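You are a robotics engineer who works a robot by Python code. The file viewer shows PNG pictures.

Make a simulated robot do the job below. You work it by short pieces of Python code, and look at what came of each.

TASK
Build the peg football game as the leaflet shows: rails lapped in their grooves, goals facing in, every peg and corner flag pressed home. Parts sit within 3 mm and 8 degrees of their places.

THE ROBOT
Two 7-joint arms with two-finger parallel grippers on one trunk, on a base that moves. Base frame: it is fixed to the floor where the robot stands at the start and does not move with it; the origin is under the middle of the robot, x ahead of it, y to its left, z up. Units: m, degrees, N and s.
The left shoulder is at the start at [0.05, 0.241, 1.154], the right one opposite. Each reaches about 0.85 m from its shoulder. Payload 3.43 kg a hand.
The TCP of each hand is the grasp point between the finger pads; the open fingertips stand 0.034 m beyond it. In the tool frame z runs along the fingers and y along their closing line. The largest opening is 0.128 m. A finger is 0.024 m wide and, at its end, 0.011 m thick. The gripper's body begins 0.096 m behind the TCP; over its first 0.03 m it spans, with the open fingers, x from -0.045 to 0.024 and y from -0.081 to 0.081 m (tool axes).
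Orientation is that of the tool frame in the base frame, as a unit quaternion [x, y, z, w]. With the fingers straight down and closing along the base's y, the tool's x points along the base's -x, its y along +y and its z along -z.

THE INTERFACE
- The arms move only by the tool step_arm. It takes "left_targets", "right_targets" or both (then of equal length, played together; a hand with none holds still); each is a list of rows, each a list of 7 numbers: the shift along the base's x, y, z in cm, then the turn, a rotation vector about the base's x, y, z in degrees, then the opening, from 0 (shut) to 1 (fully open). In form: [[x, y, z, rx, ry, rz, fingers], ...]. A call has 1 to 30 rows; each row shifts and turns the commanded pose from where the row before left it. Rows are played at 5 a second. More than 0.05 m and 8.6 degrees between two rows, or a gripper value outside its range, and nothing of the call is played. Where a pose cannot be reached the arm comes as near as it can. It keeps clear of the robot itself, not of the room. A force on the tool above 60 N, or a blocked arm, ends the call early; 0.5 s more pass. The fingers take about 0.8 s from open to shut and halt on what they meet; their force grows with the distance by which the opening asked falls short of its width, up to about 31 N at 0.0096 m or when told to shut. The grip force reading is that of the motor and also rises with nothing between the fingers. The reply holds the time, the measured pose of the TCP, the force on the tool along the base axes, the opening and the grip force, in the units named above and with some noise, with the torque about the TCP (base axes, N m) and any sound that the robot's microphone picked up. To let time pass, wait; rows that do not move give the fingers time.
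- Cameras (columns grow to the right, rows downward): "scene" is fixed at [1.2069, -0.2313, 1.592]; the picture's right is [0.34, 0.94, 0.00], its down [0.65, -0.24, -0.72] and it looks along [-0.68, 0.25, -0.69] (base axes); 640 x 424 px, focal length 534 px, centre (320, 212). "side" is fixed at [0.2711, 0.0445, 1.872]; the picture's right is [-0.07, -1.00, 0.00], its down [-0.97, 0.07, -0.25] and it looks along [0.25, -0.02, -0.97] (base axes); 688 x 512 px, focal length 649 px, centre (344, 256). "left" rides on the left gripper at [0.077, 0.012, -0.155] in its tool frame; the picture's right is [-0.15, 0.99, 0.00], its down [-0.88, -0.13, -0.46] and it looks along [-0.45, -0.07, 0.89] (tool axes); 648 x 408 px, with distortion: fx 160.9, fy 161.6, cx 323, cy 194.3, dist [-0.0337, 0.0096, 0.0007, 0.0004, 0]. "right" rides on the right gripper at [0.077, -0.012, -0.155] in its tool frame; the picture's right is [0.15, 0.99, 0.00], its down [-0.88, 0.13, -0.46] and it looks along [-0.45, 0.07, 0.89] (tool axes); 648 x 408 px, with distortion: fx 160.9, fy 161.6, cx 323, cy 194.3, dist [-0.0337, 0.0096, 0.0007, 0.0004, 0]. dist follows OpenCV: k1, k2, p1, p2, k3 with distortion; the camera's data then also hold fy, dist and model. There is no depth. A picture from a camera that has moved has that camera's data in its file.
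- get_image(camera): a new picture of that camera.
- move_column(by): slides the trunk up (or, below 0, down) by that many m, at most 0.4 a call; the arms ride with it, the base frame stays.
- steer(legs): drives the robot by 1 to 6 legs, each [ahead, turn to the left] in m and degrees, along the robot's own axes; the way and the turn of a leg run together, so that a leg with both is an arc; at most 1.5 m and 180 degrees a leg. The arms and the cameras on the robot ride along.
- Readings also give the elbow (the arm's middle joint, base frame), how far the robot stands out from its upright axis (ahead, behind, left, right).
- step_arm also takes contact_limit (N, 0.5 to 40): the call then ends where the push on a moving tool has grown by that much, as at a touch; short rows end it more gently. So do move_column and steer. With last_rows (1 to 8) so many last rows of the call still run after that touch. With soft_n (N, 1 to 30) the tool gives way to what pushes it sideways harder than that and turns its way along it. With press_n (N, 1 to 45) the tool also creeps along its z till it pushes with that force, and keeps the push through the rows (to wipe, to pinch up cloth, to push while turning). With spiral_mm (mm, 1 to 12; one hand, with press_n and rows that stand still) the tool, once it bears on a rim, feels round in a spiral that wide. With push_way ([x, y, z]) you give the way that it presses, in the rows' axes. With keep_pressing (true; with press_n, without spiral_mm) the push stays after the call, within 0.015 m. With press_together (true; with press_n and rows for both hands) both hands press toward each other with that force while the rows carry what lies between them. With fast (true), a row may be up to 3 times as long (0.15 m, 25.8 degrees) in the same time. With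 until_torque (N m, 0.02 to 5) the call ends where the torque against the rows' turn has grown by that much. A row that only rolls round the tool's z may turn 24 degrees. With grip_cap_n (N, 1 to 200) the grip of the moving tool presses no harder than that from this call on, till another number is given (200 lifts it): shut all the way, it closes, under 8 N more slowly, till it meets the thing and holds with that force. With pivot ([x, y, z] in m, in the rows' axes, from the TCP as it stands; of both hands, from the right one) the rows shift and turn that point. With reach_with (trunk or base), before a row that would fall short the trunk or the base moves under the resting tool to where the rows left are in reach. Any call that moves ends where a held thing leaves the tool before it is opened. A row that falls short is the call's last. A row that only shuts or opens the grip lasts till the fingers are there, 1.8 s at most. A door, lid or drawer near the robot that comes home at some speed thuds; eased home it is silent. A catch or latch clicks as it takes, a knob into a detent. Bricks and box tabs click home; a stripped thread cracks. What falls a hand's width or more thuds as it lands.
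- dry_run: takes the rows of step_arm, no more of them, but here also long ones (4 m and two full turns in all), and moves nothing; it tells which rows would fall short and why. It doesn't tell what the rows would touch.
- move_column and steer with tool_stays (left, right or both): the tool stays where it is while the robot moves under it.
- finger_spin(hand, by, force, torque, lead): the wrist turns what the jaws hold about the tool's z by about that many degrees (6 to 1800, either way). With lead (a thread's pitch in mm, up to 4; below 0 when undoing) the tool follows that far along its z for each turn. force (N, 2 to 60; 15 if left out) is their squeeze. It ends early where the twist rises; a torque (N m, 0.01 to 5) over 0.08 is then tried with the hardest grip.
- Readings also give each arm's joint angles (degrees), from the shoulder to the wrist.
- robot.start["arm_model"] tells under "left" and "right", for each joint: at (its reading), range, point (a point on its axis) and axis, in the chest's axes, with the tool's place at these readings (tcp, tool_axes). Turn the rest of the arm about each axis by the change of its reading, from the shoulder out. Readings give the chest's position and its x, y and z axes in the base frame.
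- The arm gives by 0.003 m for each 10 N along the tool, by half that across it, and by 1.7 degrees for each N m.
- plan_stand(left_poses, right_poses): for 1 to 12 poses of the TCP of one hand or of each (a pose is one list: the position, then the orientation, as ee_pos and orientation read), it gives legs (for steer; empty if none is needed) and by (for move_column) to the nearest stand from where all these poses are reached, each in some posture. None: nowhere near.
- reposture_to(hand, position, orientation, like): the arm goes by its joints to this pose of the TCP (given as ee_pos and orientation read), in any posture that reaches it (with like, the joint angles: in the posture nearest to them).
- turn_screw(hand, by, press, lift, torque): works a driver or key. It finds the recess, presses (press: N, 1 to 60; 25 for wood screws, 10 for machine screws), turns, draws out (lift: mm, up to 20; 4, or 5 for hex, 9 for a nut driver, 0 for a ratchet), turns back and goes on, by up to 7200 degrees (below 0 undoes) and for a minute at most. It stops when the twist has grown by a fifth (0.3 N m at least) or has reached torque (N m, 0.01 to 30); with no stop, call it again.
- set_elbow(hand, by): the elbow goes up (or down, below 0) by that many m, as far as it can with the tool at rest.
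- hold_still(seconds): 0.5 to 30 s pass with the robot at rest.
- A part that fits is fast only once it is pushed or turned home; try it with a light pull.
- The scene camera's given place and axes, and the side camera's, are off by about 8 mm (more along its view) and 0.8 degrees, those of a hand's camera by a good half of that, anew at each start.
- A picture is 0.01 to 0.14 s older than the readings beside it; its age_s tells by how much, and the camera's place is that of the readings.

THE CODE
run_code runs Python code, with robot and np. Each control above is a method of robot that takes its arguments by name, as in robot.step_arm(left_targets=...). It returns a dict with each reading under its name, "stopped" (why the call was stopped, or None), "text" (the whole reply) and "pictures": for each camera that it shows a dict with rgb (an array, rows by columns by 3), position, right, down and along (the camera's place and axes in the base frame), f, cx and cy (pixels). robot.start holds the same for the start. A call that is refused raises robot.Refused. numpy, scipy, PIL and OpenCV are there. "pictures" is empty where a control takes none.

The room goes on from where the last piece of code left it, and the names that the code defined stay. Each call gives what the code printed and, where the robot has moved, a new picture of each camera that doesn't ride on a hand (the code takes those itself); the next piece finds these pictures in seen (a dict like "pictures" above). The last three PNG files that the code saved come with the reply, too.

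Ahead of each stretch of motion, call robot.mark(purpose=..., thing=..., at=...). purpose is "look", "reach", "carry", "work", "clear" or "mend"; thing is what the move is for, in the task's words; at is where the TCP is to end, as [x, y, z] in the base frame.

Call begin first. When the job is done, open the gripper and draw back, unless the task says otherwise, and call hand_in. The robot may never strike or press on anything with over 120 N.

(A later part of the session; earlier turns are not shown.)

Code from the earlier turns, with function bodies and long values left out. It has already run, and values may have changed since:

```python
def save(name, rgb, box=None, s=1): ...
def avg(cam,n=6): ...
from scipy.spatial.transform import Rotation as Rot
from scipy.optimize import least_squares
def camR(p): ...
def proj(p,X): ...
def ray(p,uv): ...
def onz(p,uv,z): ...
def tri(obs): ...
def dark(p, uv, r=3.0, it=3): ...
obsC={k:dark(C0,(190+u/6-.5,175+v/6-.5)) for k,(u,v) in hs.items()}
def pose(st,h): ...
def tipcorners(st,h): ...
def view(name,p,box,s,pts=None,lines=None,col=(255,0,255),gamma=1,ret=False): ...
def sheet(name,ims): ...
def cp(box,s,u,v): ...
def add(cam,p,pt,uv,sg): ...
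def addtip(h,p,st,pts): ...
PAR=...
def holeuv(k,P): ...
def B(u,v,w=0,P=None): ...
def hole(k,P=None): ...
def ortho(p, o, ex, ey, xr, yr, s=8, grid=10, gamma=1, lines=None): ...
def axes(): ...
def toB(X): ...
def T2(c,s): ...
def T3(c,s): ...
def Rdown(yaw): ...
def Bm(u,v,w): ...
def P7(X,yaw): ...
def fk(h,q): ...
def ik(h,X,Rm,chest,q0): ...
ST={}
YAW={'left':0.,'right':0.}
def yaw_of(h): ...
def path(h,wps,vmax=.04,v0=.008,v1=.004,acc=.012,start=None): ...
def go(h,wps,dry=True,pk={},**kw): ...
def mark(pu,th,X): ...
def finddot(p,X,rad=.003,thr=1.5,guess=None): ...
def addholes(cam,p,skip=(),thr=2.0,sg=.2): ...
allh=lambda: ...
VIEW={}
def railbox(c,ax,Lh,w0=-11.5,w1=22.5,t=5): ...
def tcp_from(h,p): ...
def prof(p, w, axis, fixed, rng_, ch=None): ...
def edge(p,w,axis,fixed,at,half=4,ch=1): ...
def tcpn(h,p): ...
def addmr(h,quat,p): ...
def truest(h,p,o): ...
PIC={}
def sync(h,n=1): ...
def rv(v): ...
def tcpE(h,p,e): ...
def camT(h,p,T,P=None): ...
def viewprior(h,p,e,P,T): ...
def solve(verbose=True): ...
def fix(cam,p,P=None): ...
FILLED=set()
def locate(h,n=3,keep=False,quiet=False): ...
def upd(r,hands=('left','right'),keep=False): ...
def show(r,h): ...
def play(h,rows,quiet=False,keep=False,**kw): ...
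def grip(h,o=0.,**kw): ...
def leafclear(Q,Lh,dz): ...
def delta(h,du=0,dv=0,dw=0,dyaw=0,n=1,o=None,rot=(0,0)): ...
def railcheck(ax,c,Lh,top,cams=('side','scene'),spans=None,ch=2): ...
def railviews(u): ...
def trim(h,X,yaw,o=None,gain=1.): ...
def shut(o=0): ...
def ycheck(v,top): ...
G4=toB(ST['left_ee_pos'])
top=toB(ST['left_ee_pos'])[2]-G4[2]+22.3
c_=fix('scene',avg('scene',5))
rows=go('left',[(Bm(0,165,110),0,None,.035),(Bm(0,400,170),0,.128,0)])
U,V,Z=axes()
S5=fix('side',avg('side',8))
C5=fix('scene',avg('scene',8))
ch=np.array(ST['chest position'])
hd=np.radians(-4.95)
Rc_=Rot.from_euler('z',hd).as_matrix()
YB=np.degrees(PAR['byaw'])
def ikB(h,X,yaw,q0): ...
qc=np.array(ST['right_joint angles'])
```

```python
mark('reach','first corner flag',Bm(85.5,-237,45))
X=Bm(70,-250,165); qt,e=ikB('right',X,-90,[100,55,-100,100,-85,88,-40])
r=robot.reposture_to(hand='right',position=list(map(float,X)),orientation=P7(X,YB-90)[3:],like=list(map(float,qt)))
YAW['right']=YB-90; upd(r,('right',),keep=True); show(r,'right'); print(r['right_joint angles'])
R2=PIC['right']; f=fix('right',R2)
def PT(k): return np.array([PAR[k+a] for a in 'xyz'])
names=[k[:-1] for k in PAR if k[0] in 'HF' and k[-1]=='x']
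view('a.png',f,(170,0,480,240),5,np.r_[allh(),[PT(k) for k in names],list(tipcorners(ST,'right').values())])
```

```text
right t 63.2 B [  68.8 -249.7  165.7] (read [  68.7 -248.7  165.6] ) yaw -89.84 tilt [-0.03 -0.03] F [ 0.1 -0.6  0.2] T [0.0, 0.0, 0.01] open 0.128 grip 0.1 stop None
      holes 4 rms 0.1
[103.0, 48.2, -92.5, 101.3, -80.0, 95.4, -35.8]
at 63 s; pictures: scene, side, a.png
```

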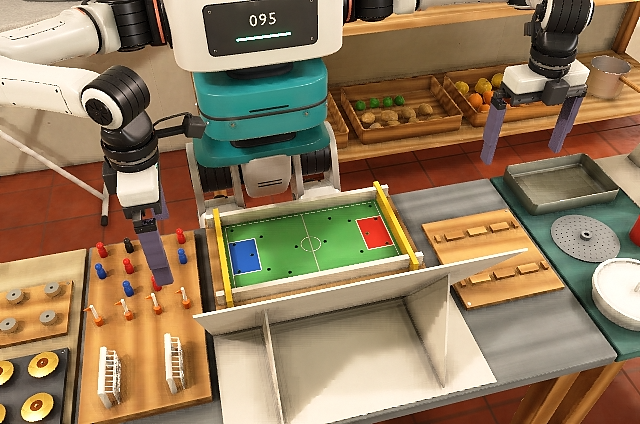

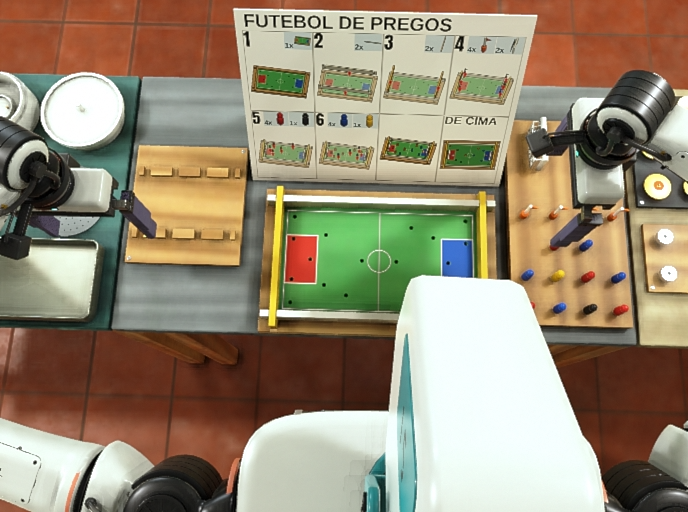

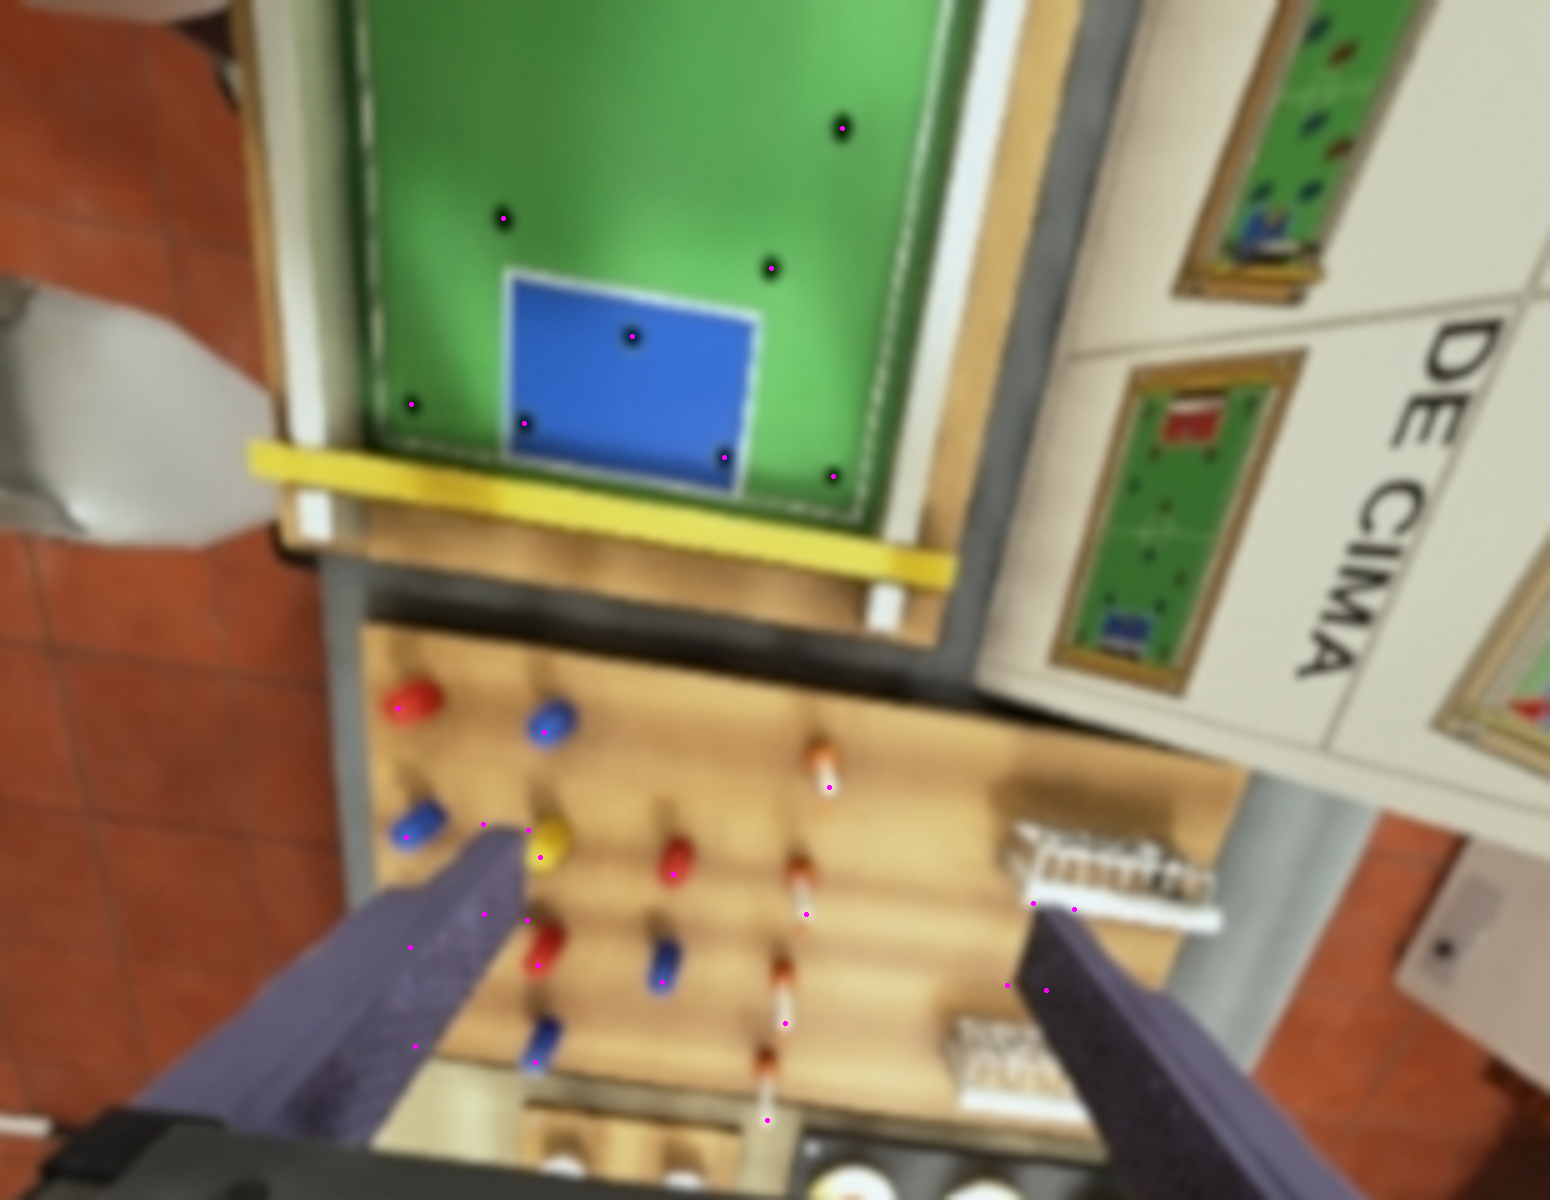

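```python
def finddot(p,X,rad=.003,thr=1.5,guess=None):
    uv0=proj(p,X)[0]; H,W=p['rgb'].shape[:2]
    Rm=p.get('R'); 
    if (X-p['position'])@(Rm[:,2])<.03: return None
    if not(10<uv0[0]<W-10 and 10<uv0[1]<H-10): return None
    J=np.array([proj(p,X+d)[0]-uv0 for d in(np.array([1e-3,0,0]),np.array([0,1e-3,0]))]).T
    Cv=J@J.T*(rad*1e3)**2; w_,v_=np.linalg.eigh(Cv); ax=np.sqrt(w_)+1.9
    g=p.get('_g'); 
    if g is None: g=p['_g']=np.asarray(p['rgb'],float).max(2)
    q=uv0.copy()
    for i in range(6):
        R_=int(ax.max())+4; u0,v0=int(round(q[0])),int(round(q[1]))
        if u0-R_<0 or v0-R_<0 or u0+R_>=W or v0+R_>=H: return None
        yy,xx=np.mgrid[v0-R_:v0+R_+1,u0-R_:u0+R_+1]; w=g[yy,xx]; D=np.stack([xx-q[0],yy-q[1]],-1)@v_
        d=np.linalg.norm(D/ax,axis=-1); d2=np.linalg.norm(D/(ax+1.3),axis=-1); ring=(d>1)&(d2<=1)
        A=np.stack([np.ones_like(d),D[...,0],D[...,1]],-1); cf=np.linalg.lstsq(A[ring],w[ring],rcond=None)[0]; bg=np.maximum(A@cf,10)
        ww=np.clip(.88-w/bg,0,None)*(d<=1)
        if ww.sum()<.3: return None
        q=np.array([(ww*xx).sum(),(ww*yy).sum()])/ww.sum()
    if np.linalg.norm(q-uv0)>thr or cf[0]<45 or np.std((w/bg)[ring])>.075 or ww.max()<.12: return None
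    return q
p=locate('right'); print(p['nh'],p['rms'],toB(ST['right_ee_pos']))
rows=go('right',[(Bm(85.5,-237,105),-90,.024,.03),(Bm(85.5,-237,46),-90,None,0)],pk=dict(vmax=.022))
print(np.array(rows).round(2))
```

```text
7 0.08775232298122916 [  68.8106 -249.6343  165.7788]
7 rows; dry: every row is in reach
[[ 0.38  0.23 -1.28  0.01 -0.01 -0.03  0.19]
 [ 0.59  0.36 -2.01  0.01 -0.01 -0.05  0.19]
 [ 0.49  0.3  -2.07  0.01 -0.01 -0.04  0.19]
 [ 0.27  0.16 -2.12  0.01 -0.01 -0.02  0.19]
 [ 0.06  0.04 -2.13  0.    0.   -0.    0.19]
 [ 0.    0.   -1.59  0.    0.    0.    0.19]
 [ 0.    0.   -0.79  0.    0.    0.    0.19]]
at 63 s; pictures: scene, side
```

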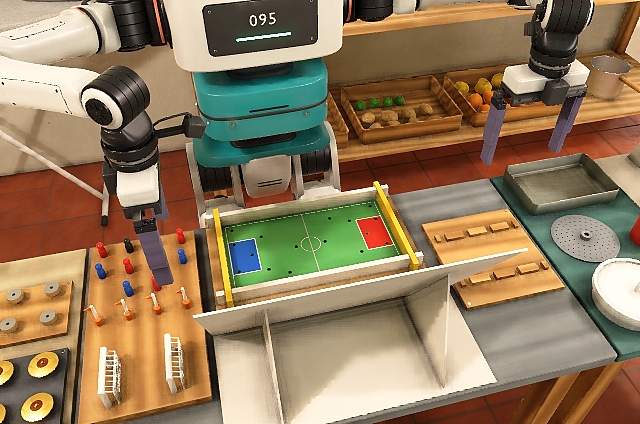

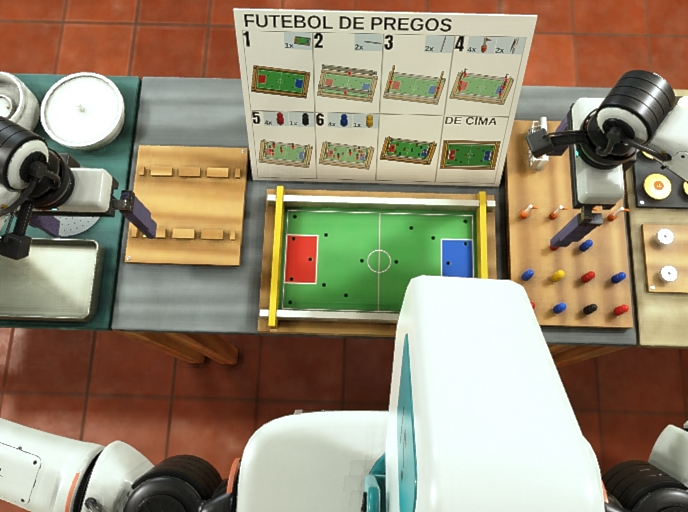

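```python
r=play('right',rows,keep=True)
R3=PIC['right']; f=fix('right',R3)
def circ(u,v,w,r_): return np.array([Bm(u+r_*np.cos(a),v+r_*np.sin(a),w) for a in np.linspace(0,6.283,40)])
def flaglines(u,v,w0): return [circ(u,v,w0,6),circ(u,v,w0+12.5,6),circ(u,v,w0+49,2.75)]
view('a.png',f,(280,150,370,240),14,np.array(list(tipcorners(ST,'right').values())),flaglines(85.5,-237,-3.5))
c_=fix('scene',avg('scene',5)); ortho(c_,Bm(85.5,0,0),-V,Z,(205,300),(-25,60),s=12).save('b.png')
```

```text
right t 65.0 B [  85.6 -237.6   44.5] (read [  86.4 -238.    44.3] ) yaw -89.96 tilt [ 0.06 -0.2 ] F [-0.3  0.1 -0.1] T [-0.02, 0.0, -0.01] open 0.0242 grip 0.1 stop None
      holes 5 rms 0.09
at 65 s; pictures: scene, side, a.png, b.png
```

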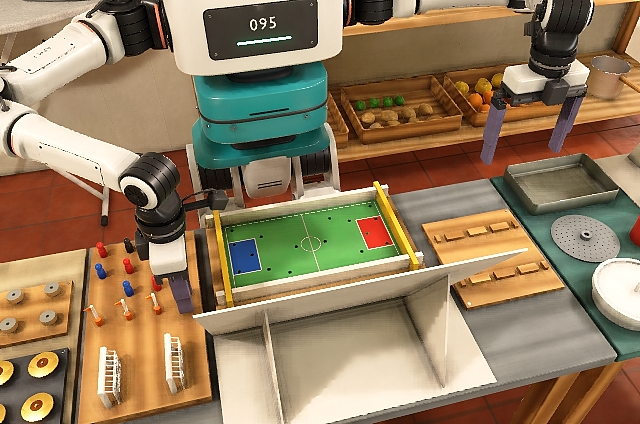

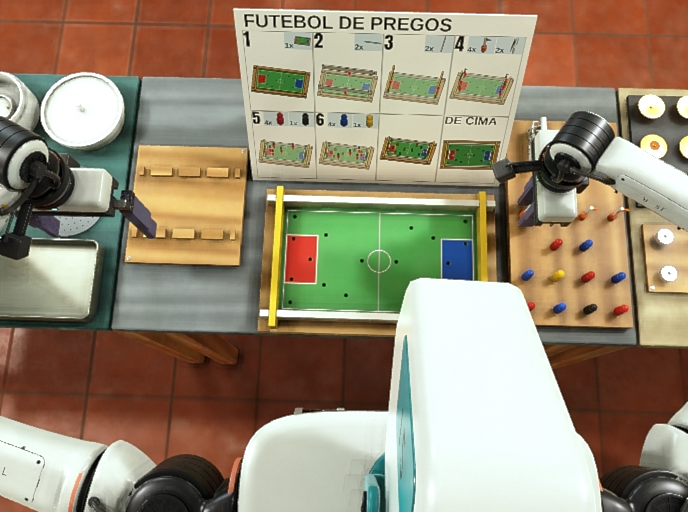

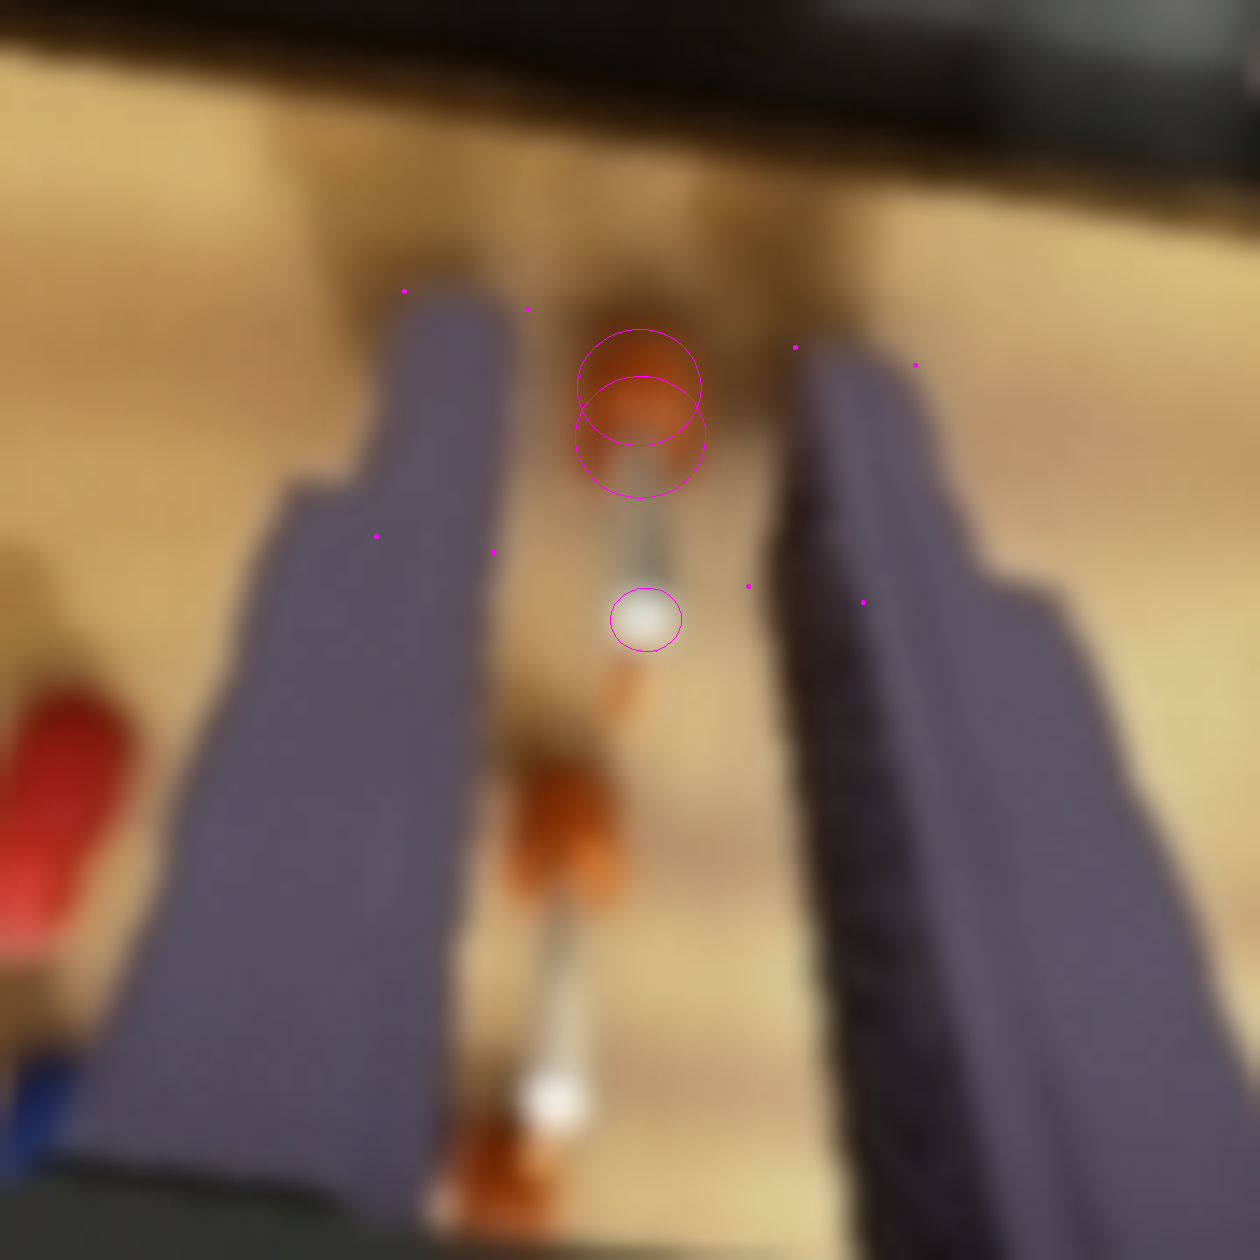

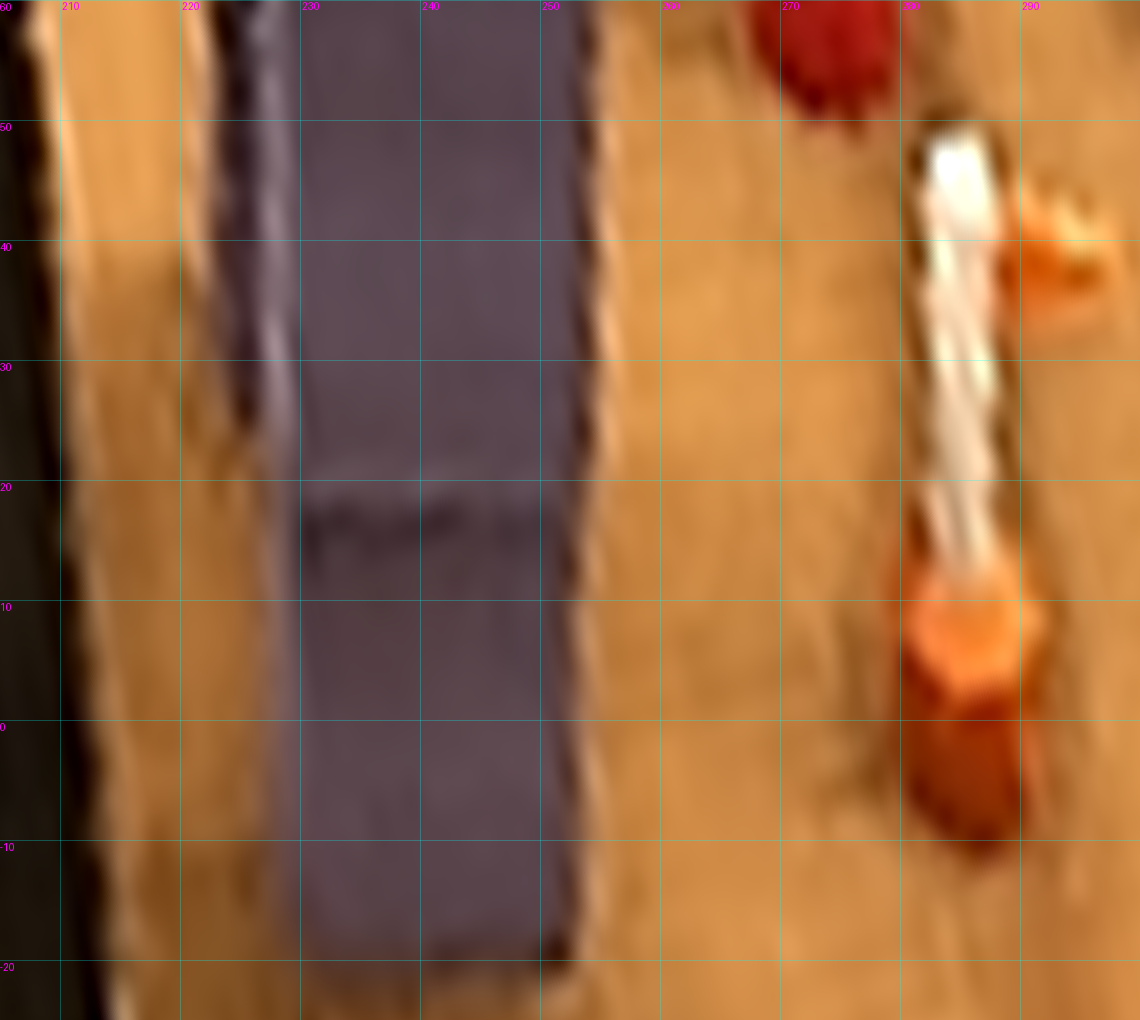

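```python
r=play('right',trim('right',Bm(85.5,-237.1,45.3),-90)+shut())
G=toB(ST['right_ee_pos']); Fg=PIC['right']
assert ST['right_opening']>.002
def HB(k): return toB(hole(k))
h_=HB('cRF'); mark('carry','first corner flag',Bm(h_[0],h_[1],49))
offv=G[1]+237
wps=[(Bm(G[0],G[1],108),-90,None,.025),(Bm(h_[0],h_[1]+offv,108),-90,None,.022),(Bm(h_[0],h_[1]+offv,G[2]+3.5+18),-90,None,0)]
rows=go('right',wps,pk=dict(vmax=.03)); print(np.array(rows).round(2))
r=play('right',rows,keep=True)
c=toB(ST['right_ee_pos']); c_=fix('scene',avg('scene',6)); s_=fix('side',avg('side',6))
ortho(c_,Bm(c[0],0,0),-V,Z,(-c[1]-35,-c[1]+35),(-15,60),s=12).save('b.png')
view('a.png',fix('right',PIC['right']),(280,140,370,230),14,allh(),flaglines(c[0],c[1]-offv,c[2]-G[2]-3.5))
```

```text
right t 65.9 B [  85.8 -236.3   50. ] (read [  87.1 -236.4   49.3] ) yaw -90.38 tilt [0.29 0.44] F [-2.5 -0.4  7.7] T [0.0, 0.12, 0.02] open 0.0033 grip 30.9 stop None
      holes 6 rms 0.09
8 rows; dry: every row is in reach
[[ 0.    0.    1.35 -0.1   0.08  0.09  0.  ]
 [-0.    0.03  2.49 -0.1   0.08  0.16  0.  ]
 [-0.07  1.87  1.92 -0.1   0.08  0.13  0.  ]
 [-0.11  2.92  0.04 -0.1   0.08  0.    0.  ]
 [-0.11  2.91 -0.01  0.    0.    0.    0.  ]
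 [-0.07  1.82 -1.28  0.    0.    0.    0.  ]
 [-0.    0.12 -1.58  0.    0.    0.    0.  ]
 [ 0.    0.   -0.79  0.    0.    0.    0.  ]]
right t 67.9 B [  72.  -139.4   68.4] (read [  72.  -139.5   68.7] ) yaw -89.96 tilt [-0.32 -0.12] F [ 0.6  0.3 -0.2] T [0.02, 0.02, 0.01] open 0.0033 grip 31.2 stop None
      holes 6 rms 0.1
at 68 s; pictures: scene, side, b.png, a.png
```

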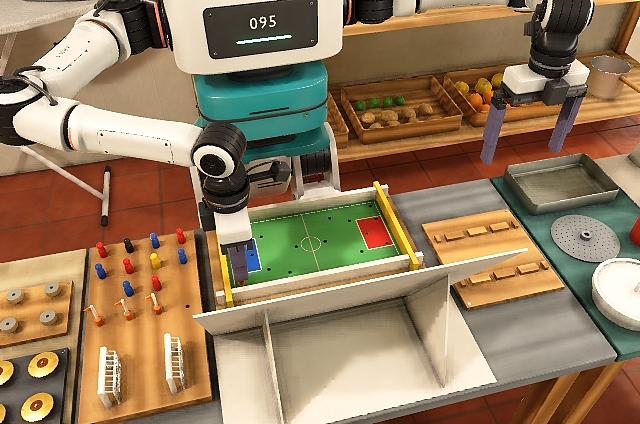

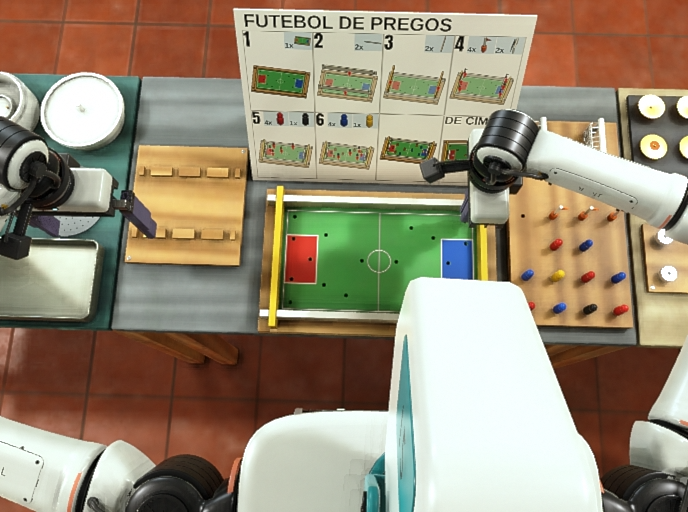

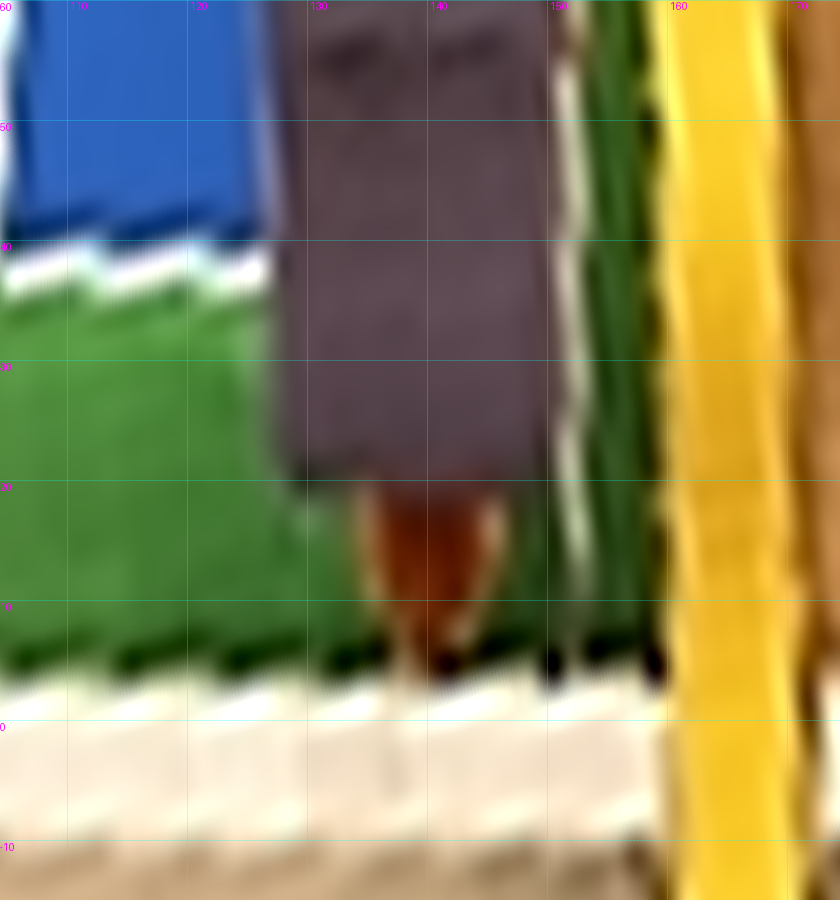

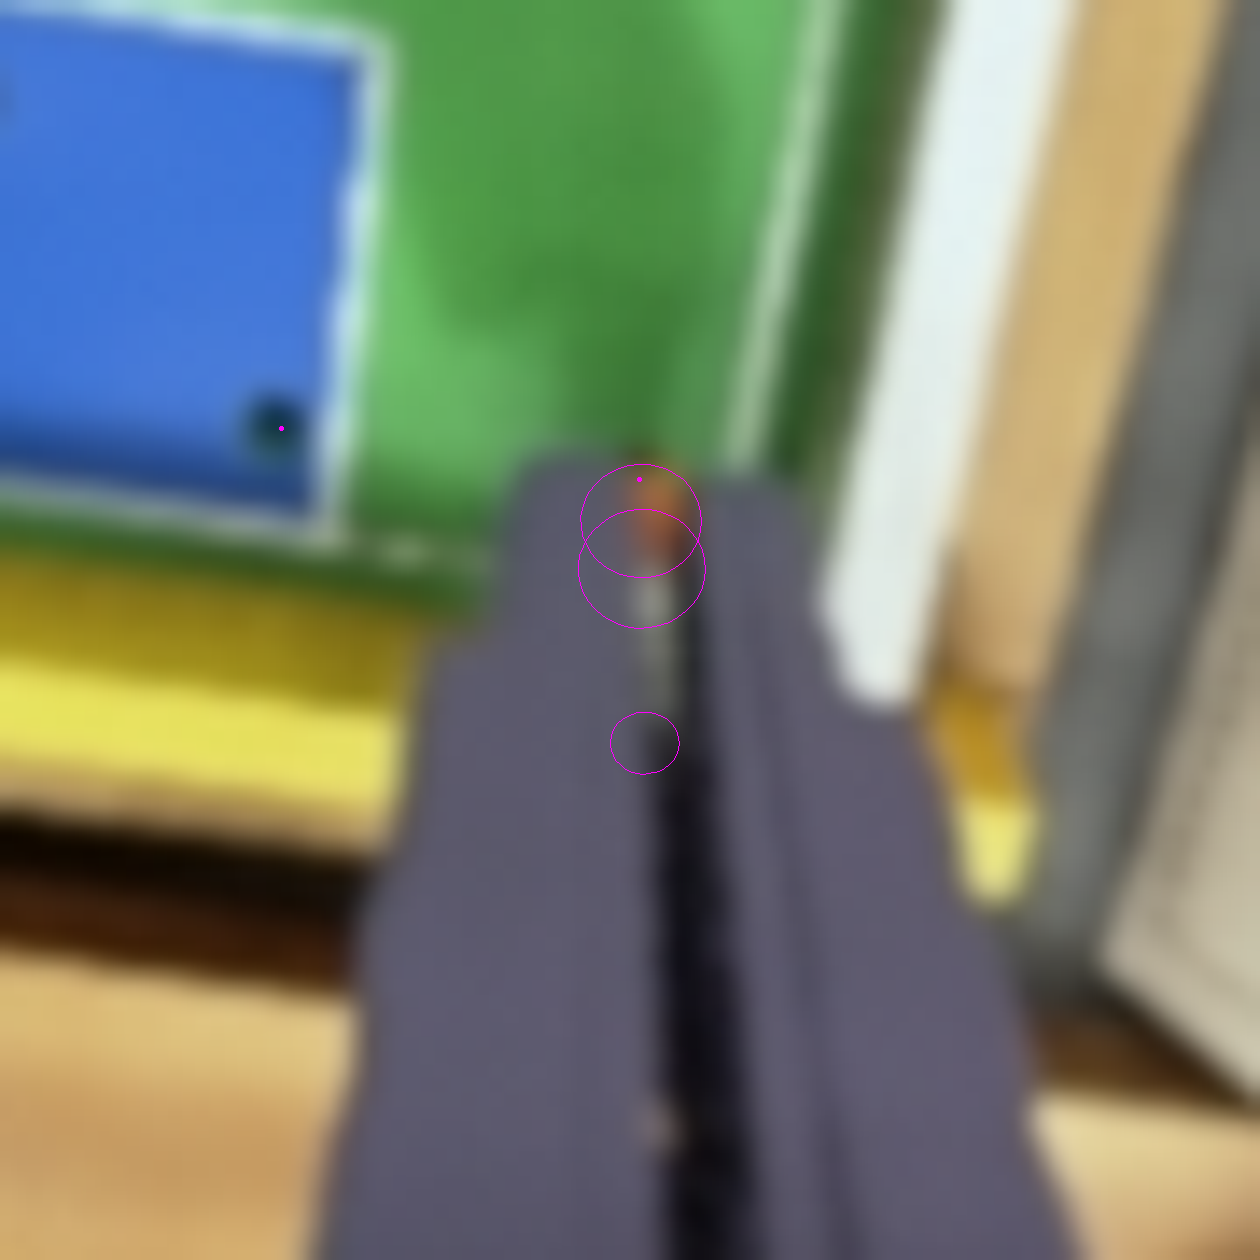

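```python
mark('work','first corner flag',Bm(h_[0],h_[1],53.5))
r=play('right',delta('right',.3,-.7,-1.5,rot=(.2,-.2))+delta('right',0,0,-17,n=5),contact_limit=5)
print('base bottom',toB(ST['right_ee_pos'])[2]-53.5)
```

```text
right t 69.4 B [  71.6 -140.2   58. ] (read [  72.8 -139.2   58.6] ) yaw -89.83 tilt [0.01 0.02] F [ 0.5  2.5 -4.6] T [0.16, -0.06, -0.01] open 0.0033 grip 31.1 stop stopped in row 5 (right hand): the force on the tool changed by as much as was asked; the commanded pose now lies on the row's line, as far along as the tool got
   > stopped in row 5 (right hand): the force on the tool changed by as much as was asked; the commanded pose now lies on the row's line, as far along as the tool got
      holes 7 rms 0.12
base bottom 4.532295066396287
at 69 s; pictures: scene, side
```

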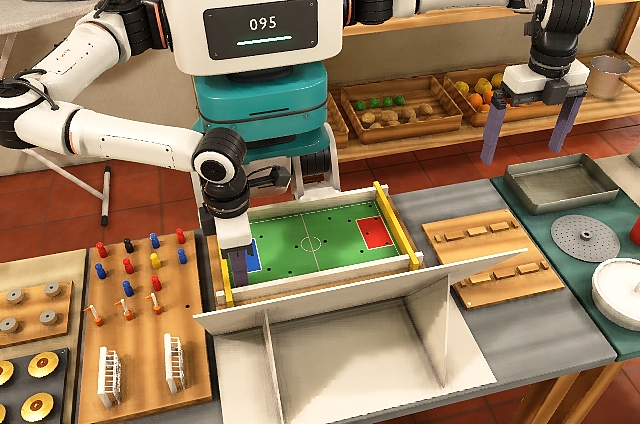

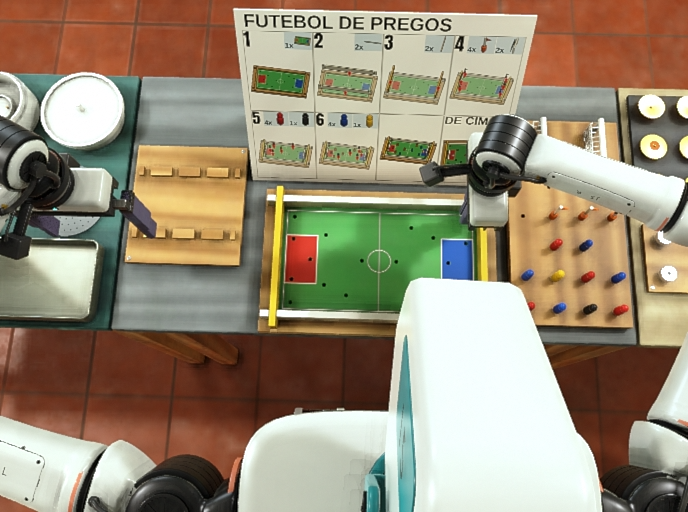

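```python
r=play('right',delta('right',0,.3,-1)+delta('right',n=3),press_n=20)
print('base bottom',toB(ST['right_ee_pos'])[2]-53.5); print(r['text'])
c=toB(ST['right_ee_pos'])
view('a.png',fix('right',PIC['right']),(280,140,370,230),14,allh(),flaglines(h_[0],h_[1],0))
```

```text
right t 70.5 B [  71.6 -140.    53.7] (read [  73.1 -139.8   52.9] ) yaw -89.85 tilt [ 0.14 -0.1 ] F [-2.4 -1.3 17. ] T [0.0, 0.17, 0.0] open 0.0033 grip 31.1 stop None
   > heard: snap
      holes 7 rms 0.14
base bottom 0.1943553181873341
time_s: 70.5
left_ee_pos: [0.5792, 0.3779, 1.012]
left_orientation: [0.048, 0.999, -0.002, 0.002]
left_wrist_force: [-0.1, 0.0, 0.8]
left_mean force: [-0.04, 0.48, -0.15]
left_wrist_torque: [0.01, 0.0, 0.0]
left_opening: 0.1283
left_finger_force: 0.0
left_joint angles: [98.8, 77.5, -83.2, 104.7, -84.0, 104.1, -152.5]
left_elbow: [0.3254, 0.5175, 1.1702]
right_ee_pos: [0.5964, -0.1671, 0.8956]
right_orientation: [0.743, 0.67, 0.0, 0.002]
right_wrist_force: [-2.5, -1.0, 17.0]
right_mean force: [-2.04, 0.22, 12.71]
right_wrist_torque: [0.0, 0.17, 0.0]
right_opening: 0.0033
right_finger_force: 31.1
right_joint angles: [91.1, 31.5, -96.0, 97.4, -89.8, 84.5, -23.3]
right_elbow: [0.4348, -0.4193, 1.1615]
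right joints allow a turn about the tool's z of: [190.0, -140.0]
trunk travel left (down, up): [-0.33, 0.071]
robot x, y, heading: [0.1432, -0.0041, -5.0]
stands out: [0.529, 0.28, 0.6, 0.448]
chest position: [0.1429, -0.0037, 1.1574]
chest axes: [[0.9962, -0.087, 0.0015], [0.087, 0.9962, -0.0003], [-0.0015, 0.0004, 1.0]]
heard: snap
at 71 s; pictures: scene, side, a.png
```

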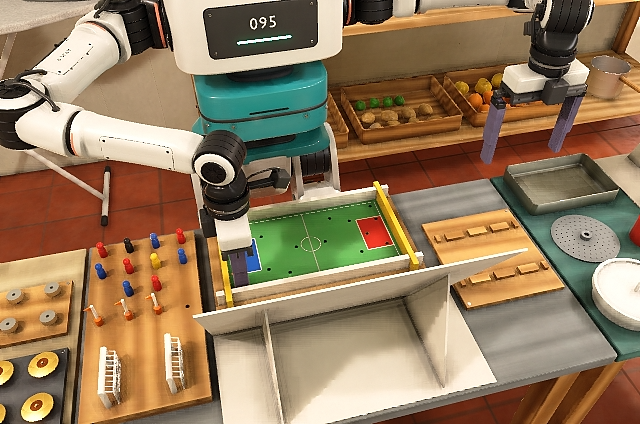

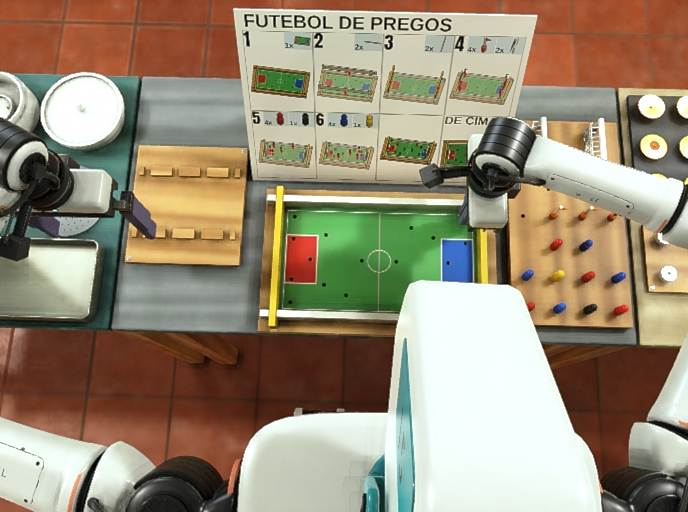

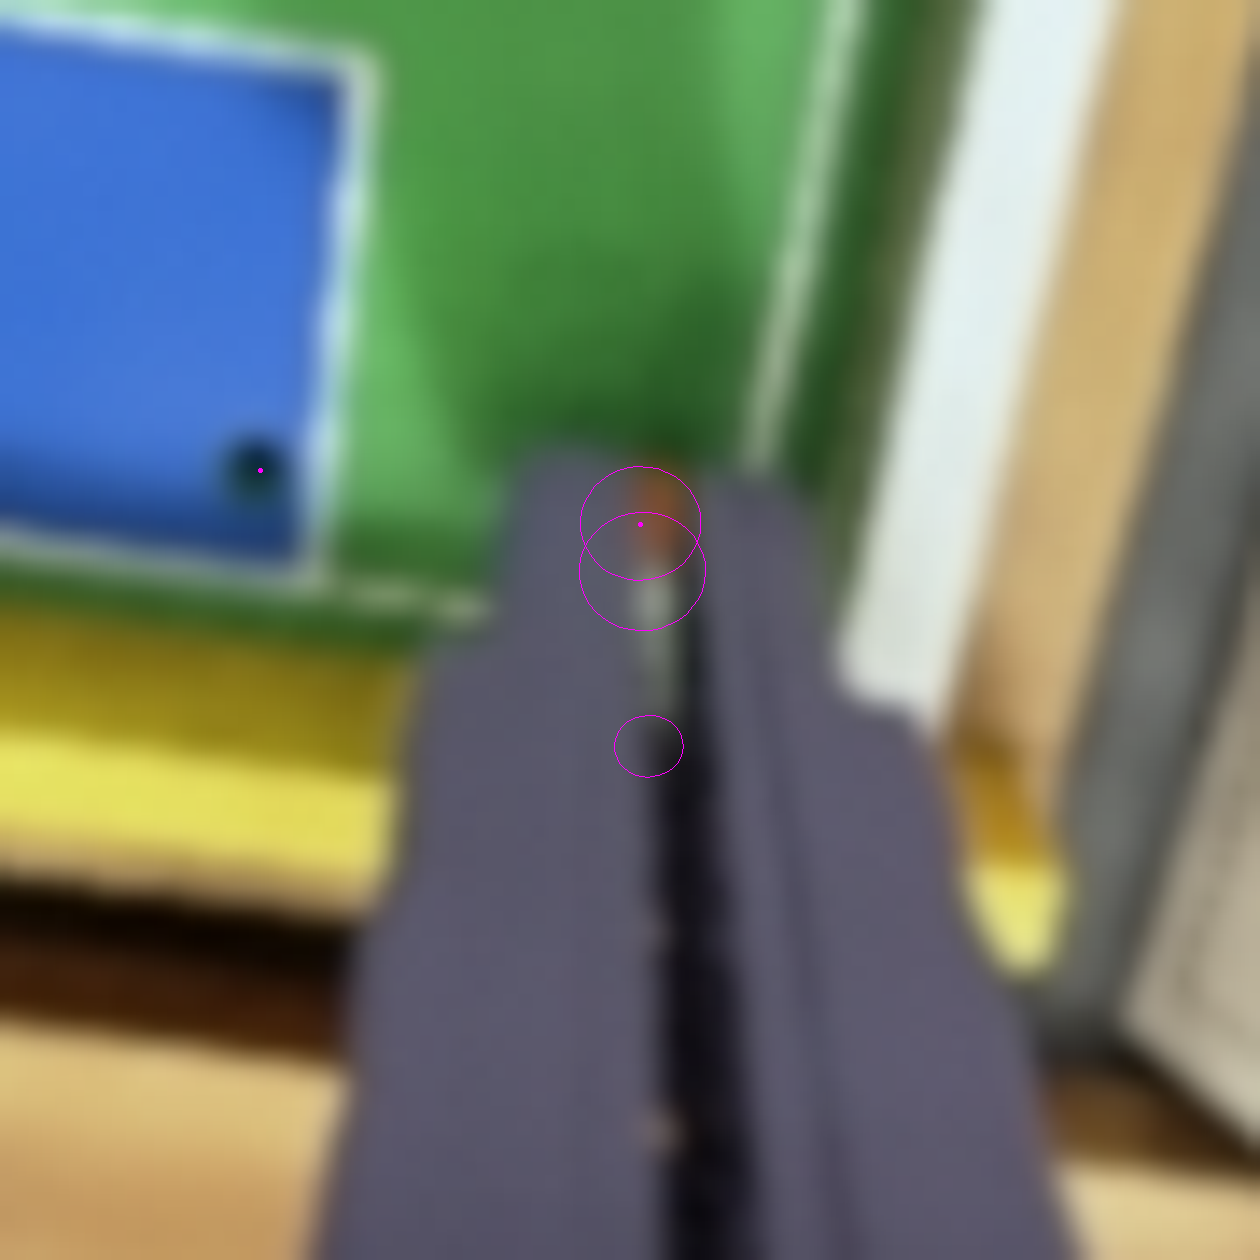

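```python
FILLED.add('cRF')
mark('clear','first corner flag',Bm(h_[0],h_[1],100))
r=grip('right',.0098)
```

```text
right t 72.1 B [  72.1 -140.    53.7] (read [  73.5 -139.8   53. ] ) yaw -89.74 tilt [-0.3  -0.16] F [ 0.3 -0.2  0.8] T [0.0, 0.0, 0.01] open 0.0092 grip 0.1 stop None
      holes 7 rms 0.13
at 72 s; pictures: scene, side
```

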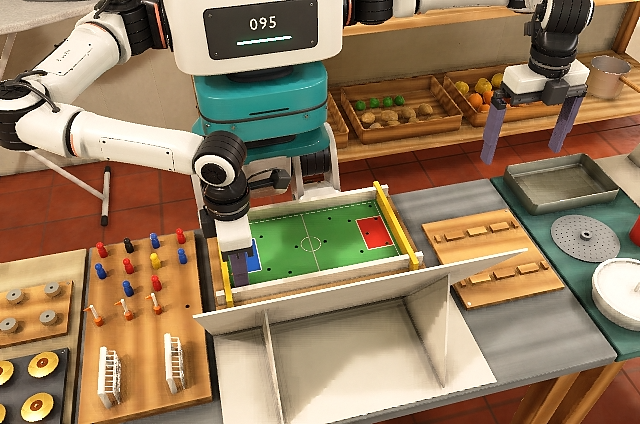

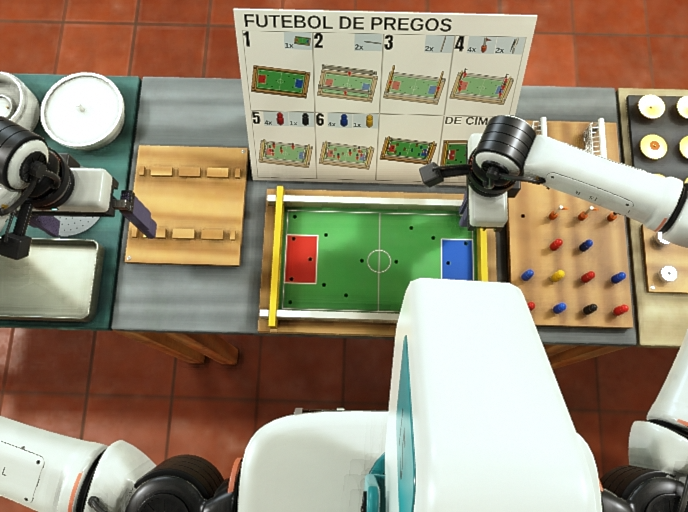

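```python
LM={}
def locate(h,n=3,keep=False,quiet=False):
    p=avg(h,n); p['read']=np.array(ST['read_'+h]); PIC[h]=p
    e=np.r_[[PAR['o'+h+str(i)] for i in range(3)],0,0,0]; ob={}
    PTS={k:hole(k) for k in obsC if k not in FILLED}; PTS.update({k:Bm(*v) for k,v in LM.items()})
    for it in range(3):
        ks=list(ob); X=np.array([PTS[k] for k in ks]); uv=np.array([ob[k] for k in ks]); sg=np.array([.2 if k in obsC and k[0]!='g' else .35 for k in ks])[:,None]
        def f(e):
            T=tcpE(h,p,e); r=viewprior(h,p,e,PAR,T)
            return np.r_[r,((proj(camT(h,p,T),X)-uv)/sg).ravel()] if ks else r
        s=least_squares(f,e,x_scale=1e-3,loss='soft_l1',f_scale=2); e=s.x
        if it<2:
            q=camT(h,p,tcpE(h,p,e)); ob={k:finddot(q,X_,thr=2.5 if it==0 else 1.) for k,X_ in PTS.items()}; ob={k:v for k,v in ob.items() if v is not None}
    p['E']=e; T=tcpE(h,p,e); ST[h+'_ee_pos']=T[0]; ST[h+'_orientation']=Rot.from_matrix(T[1]).as_quat(); p['ob']=ob
    if keep and len([k for k in ob if k in obsC])>=4:
        for k,v in ob.items():
            if k in obsC: add(h,p,k,v,.2 if k[0]!='g' else .4)
        VIEW[id(p)]=e
    p['nh']=len(ob); p['rms']=float(np.sqrt(np.mean((s.fun[9:]*.2)**2))) if ks else 0
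    return p
TR={'F1':(85.6,-237.),'F2':(85.6,-284.9),'F3':(85.6,-332.8),'F4':(85.6,-380.9)}
def poletop(u,v):
    f=fix('right',PIC['right']); uv=proj(f,Bm(u,v,45.3))[0]; g=np.asarray(f['rgb'],float)[...,2]
    for i in range(4):
        u0,v0=np.round(uv).astype(int); yy,xx=np.mgrid[v0-5:v0+6,u0-5:u0+6]; w=g[yy,xx]; m=np.hypot(xx-uv[0],yy-uv[1])<4
        ww=np.clip(w-(w[m].max()*.6+np.median(w)*.4),0,None)*m; uv=np.array([(ww*xx).sum(),(ww*yy).sum()])/ww.sum()
    return toB(onz(f,uv,Bm(0,0,45.3)[2])[0])
_p=PIC['right']; PIC['right']=R3; print('first flag by this measure',poletop(85.5,-237)); PIC['right']=_p
c=toB(ST['right_ee_pos']); u,v=TR['F2']
mark('reach','second corner flag',Bm(u,v,49))
rows=go('right',[(Bm(c[0],c[1],118),-90,None,.022),(Bm(u,v,122),-90,.024,.025),(Bm(u,v,49.5),-90,None,0)],pk=dict(vmax=.035))
print(np.array(rows).round(2))
r=play('right',rows,keep=True); print(poletop(u,v))
S6=fix('side',avg('side',6));C6=fix('scene',avg('scene',6))
a=finddot(S6,Bm(85.5,-237,-3.5),thr=3); b=finddot(C6,Bm(85.5,-237,-3.5),thr=3); f=fix('right',PIC['right']); d=finddot(f,Bm(85.5,-237,-3.5),thr=3); print(a,b,d)
ob=[(p,q) for p,q in((S6,a),(C6,b),(f,d)) if q is not None]
if len(ob)>1: X,e=tri(ob); print(toB(X),e)
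view('a.png',f,(280,110,370,240),10,np.array(list(tipcorners(ST,'right').values())),flaglines(u,v,-3.5)+[circ(85.5,-237,-3.5,3)])
view('b.png',C6,(200,250,280,320),14)
```

```text
first flag by this measure [  85.3206 -237.1189   45.3   ]
11 rows; dry: every row is in reach
[[ 0.    0.    1.23  0.03 -0.08 -0.05  0.08]
 [ 0.   -0.    2.24  0.03 -0.08 -0.09  0.08]
 [-0.01 -0.98  2.74  0.03 -0.08 -0.11  0.19]
 [-0.04 -3.16  0.33  0.03 -0.08 -0.01  0.19]
 [-0.04 -3.2   0.09  0.    0.    0.    0.19]
 [-0.04 -3.2   0.09  0.    0.    0.    0.19]
 [-0.04 -3.13 -0.33  0.    0.    0.    0.19]
 [-0.01 -0.88 -2.55  0.    0.   -0.    0.19]
 [ 0.    0.   -2.12  0.    0.    0.    0.19]
 [ 0.    0.   -1.42  0.    0.    0.    0.19]
 [ 0.    0.   -0.72  0.    0.    0.    0.19]]
right t 74.7 B [  84.2 -286.3   39.8] (read [  85.  -285.6   39.6] ) yaw -90.21 tilt [0.28 0.2 ] F [ 0.7 -0.3  0.4] T [-0.01, 0.02, 0.0] open 0.0242 grip 0.1 stop None
      holes 2 rms 0.13
[  84.8337 -284.5137   45.3   ]
[522.4575 215.5073] [187.1431 305.9083] [331.7103 140.8799]
[  85.2739 -237.075    -4.1805] [array([-0.1,  0.2]), array([ 0. , -0.1]), array([0.3, 0.3])]
at 75 s; pictures: scene, side, a.png, b.png
```

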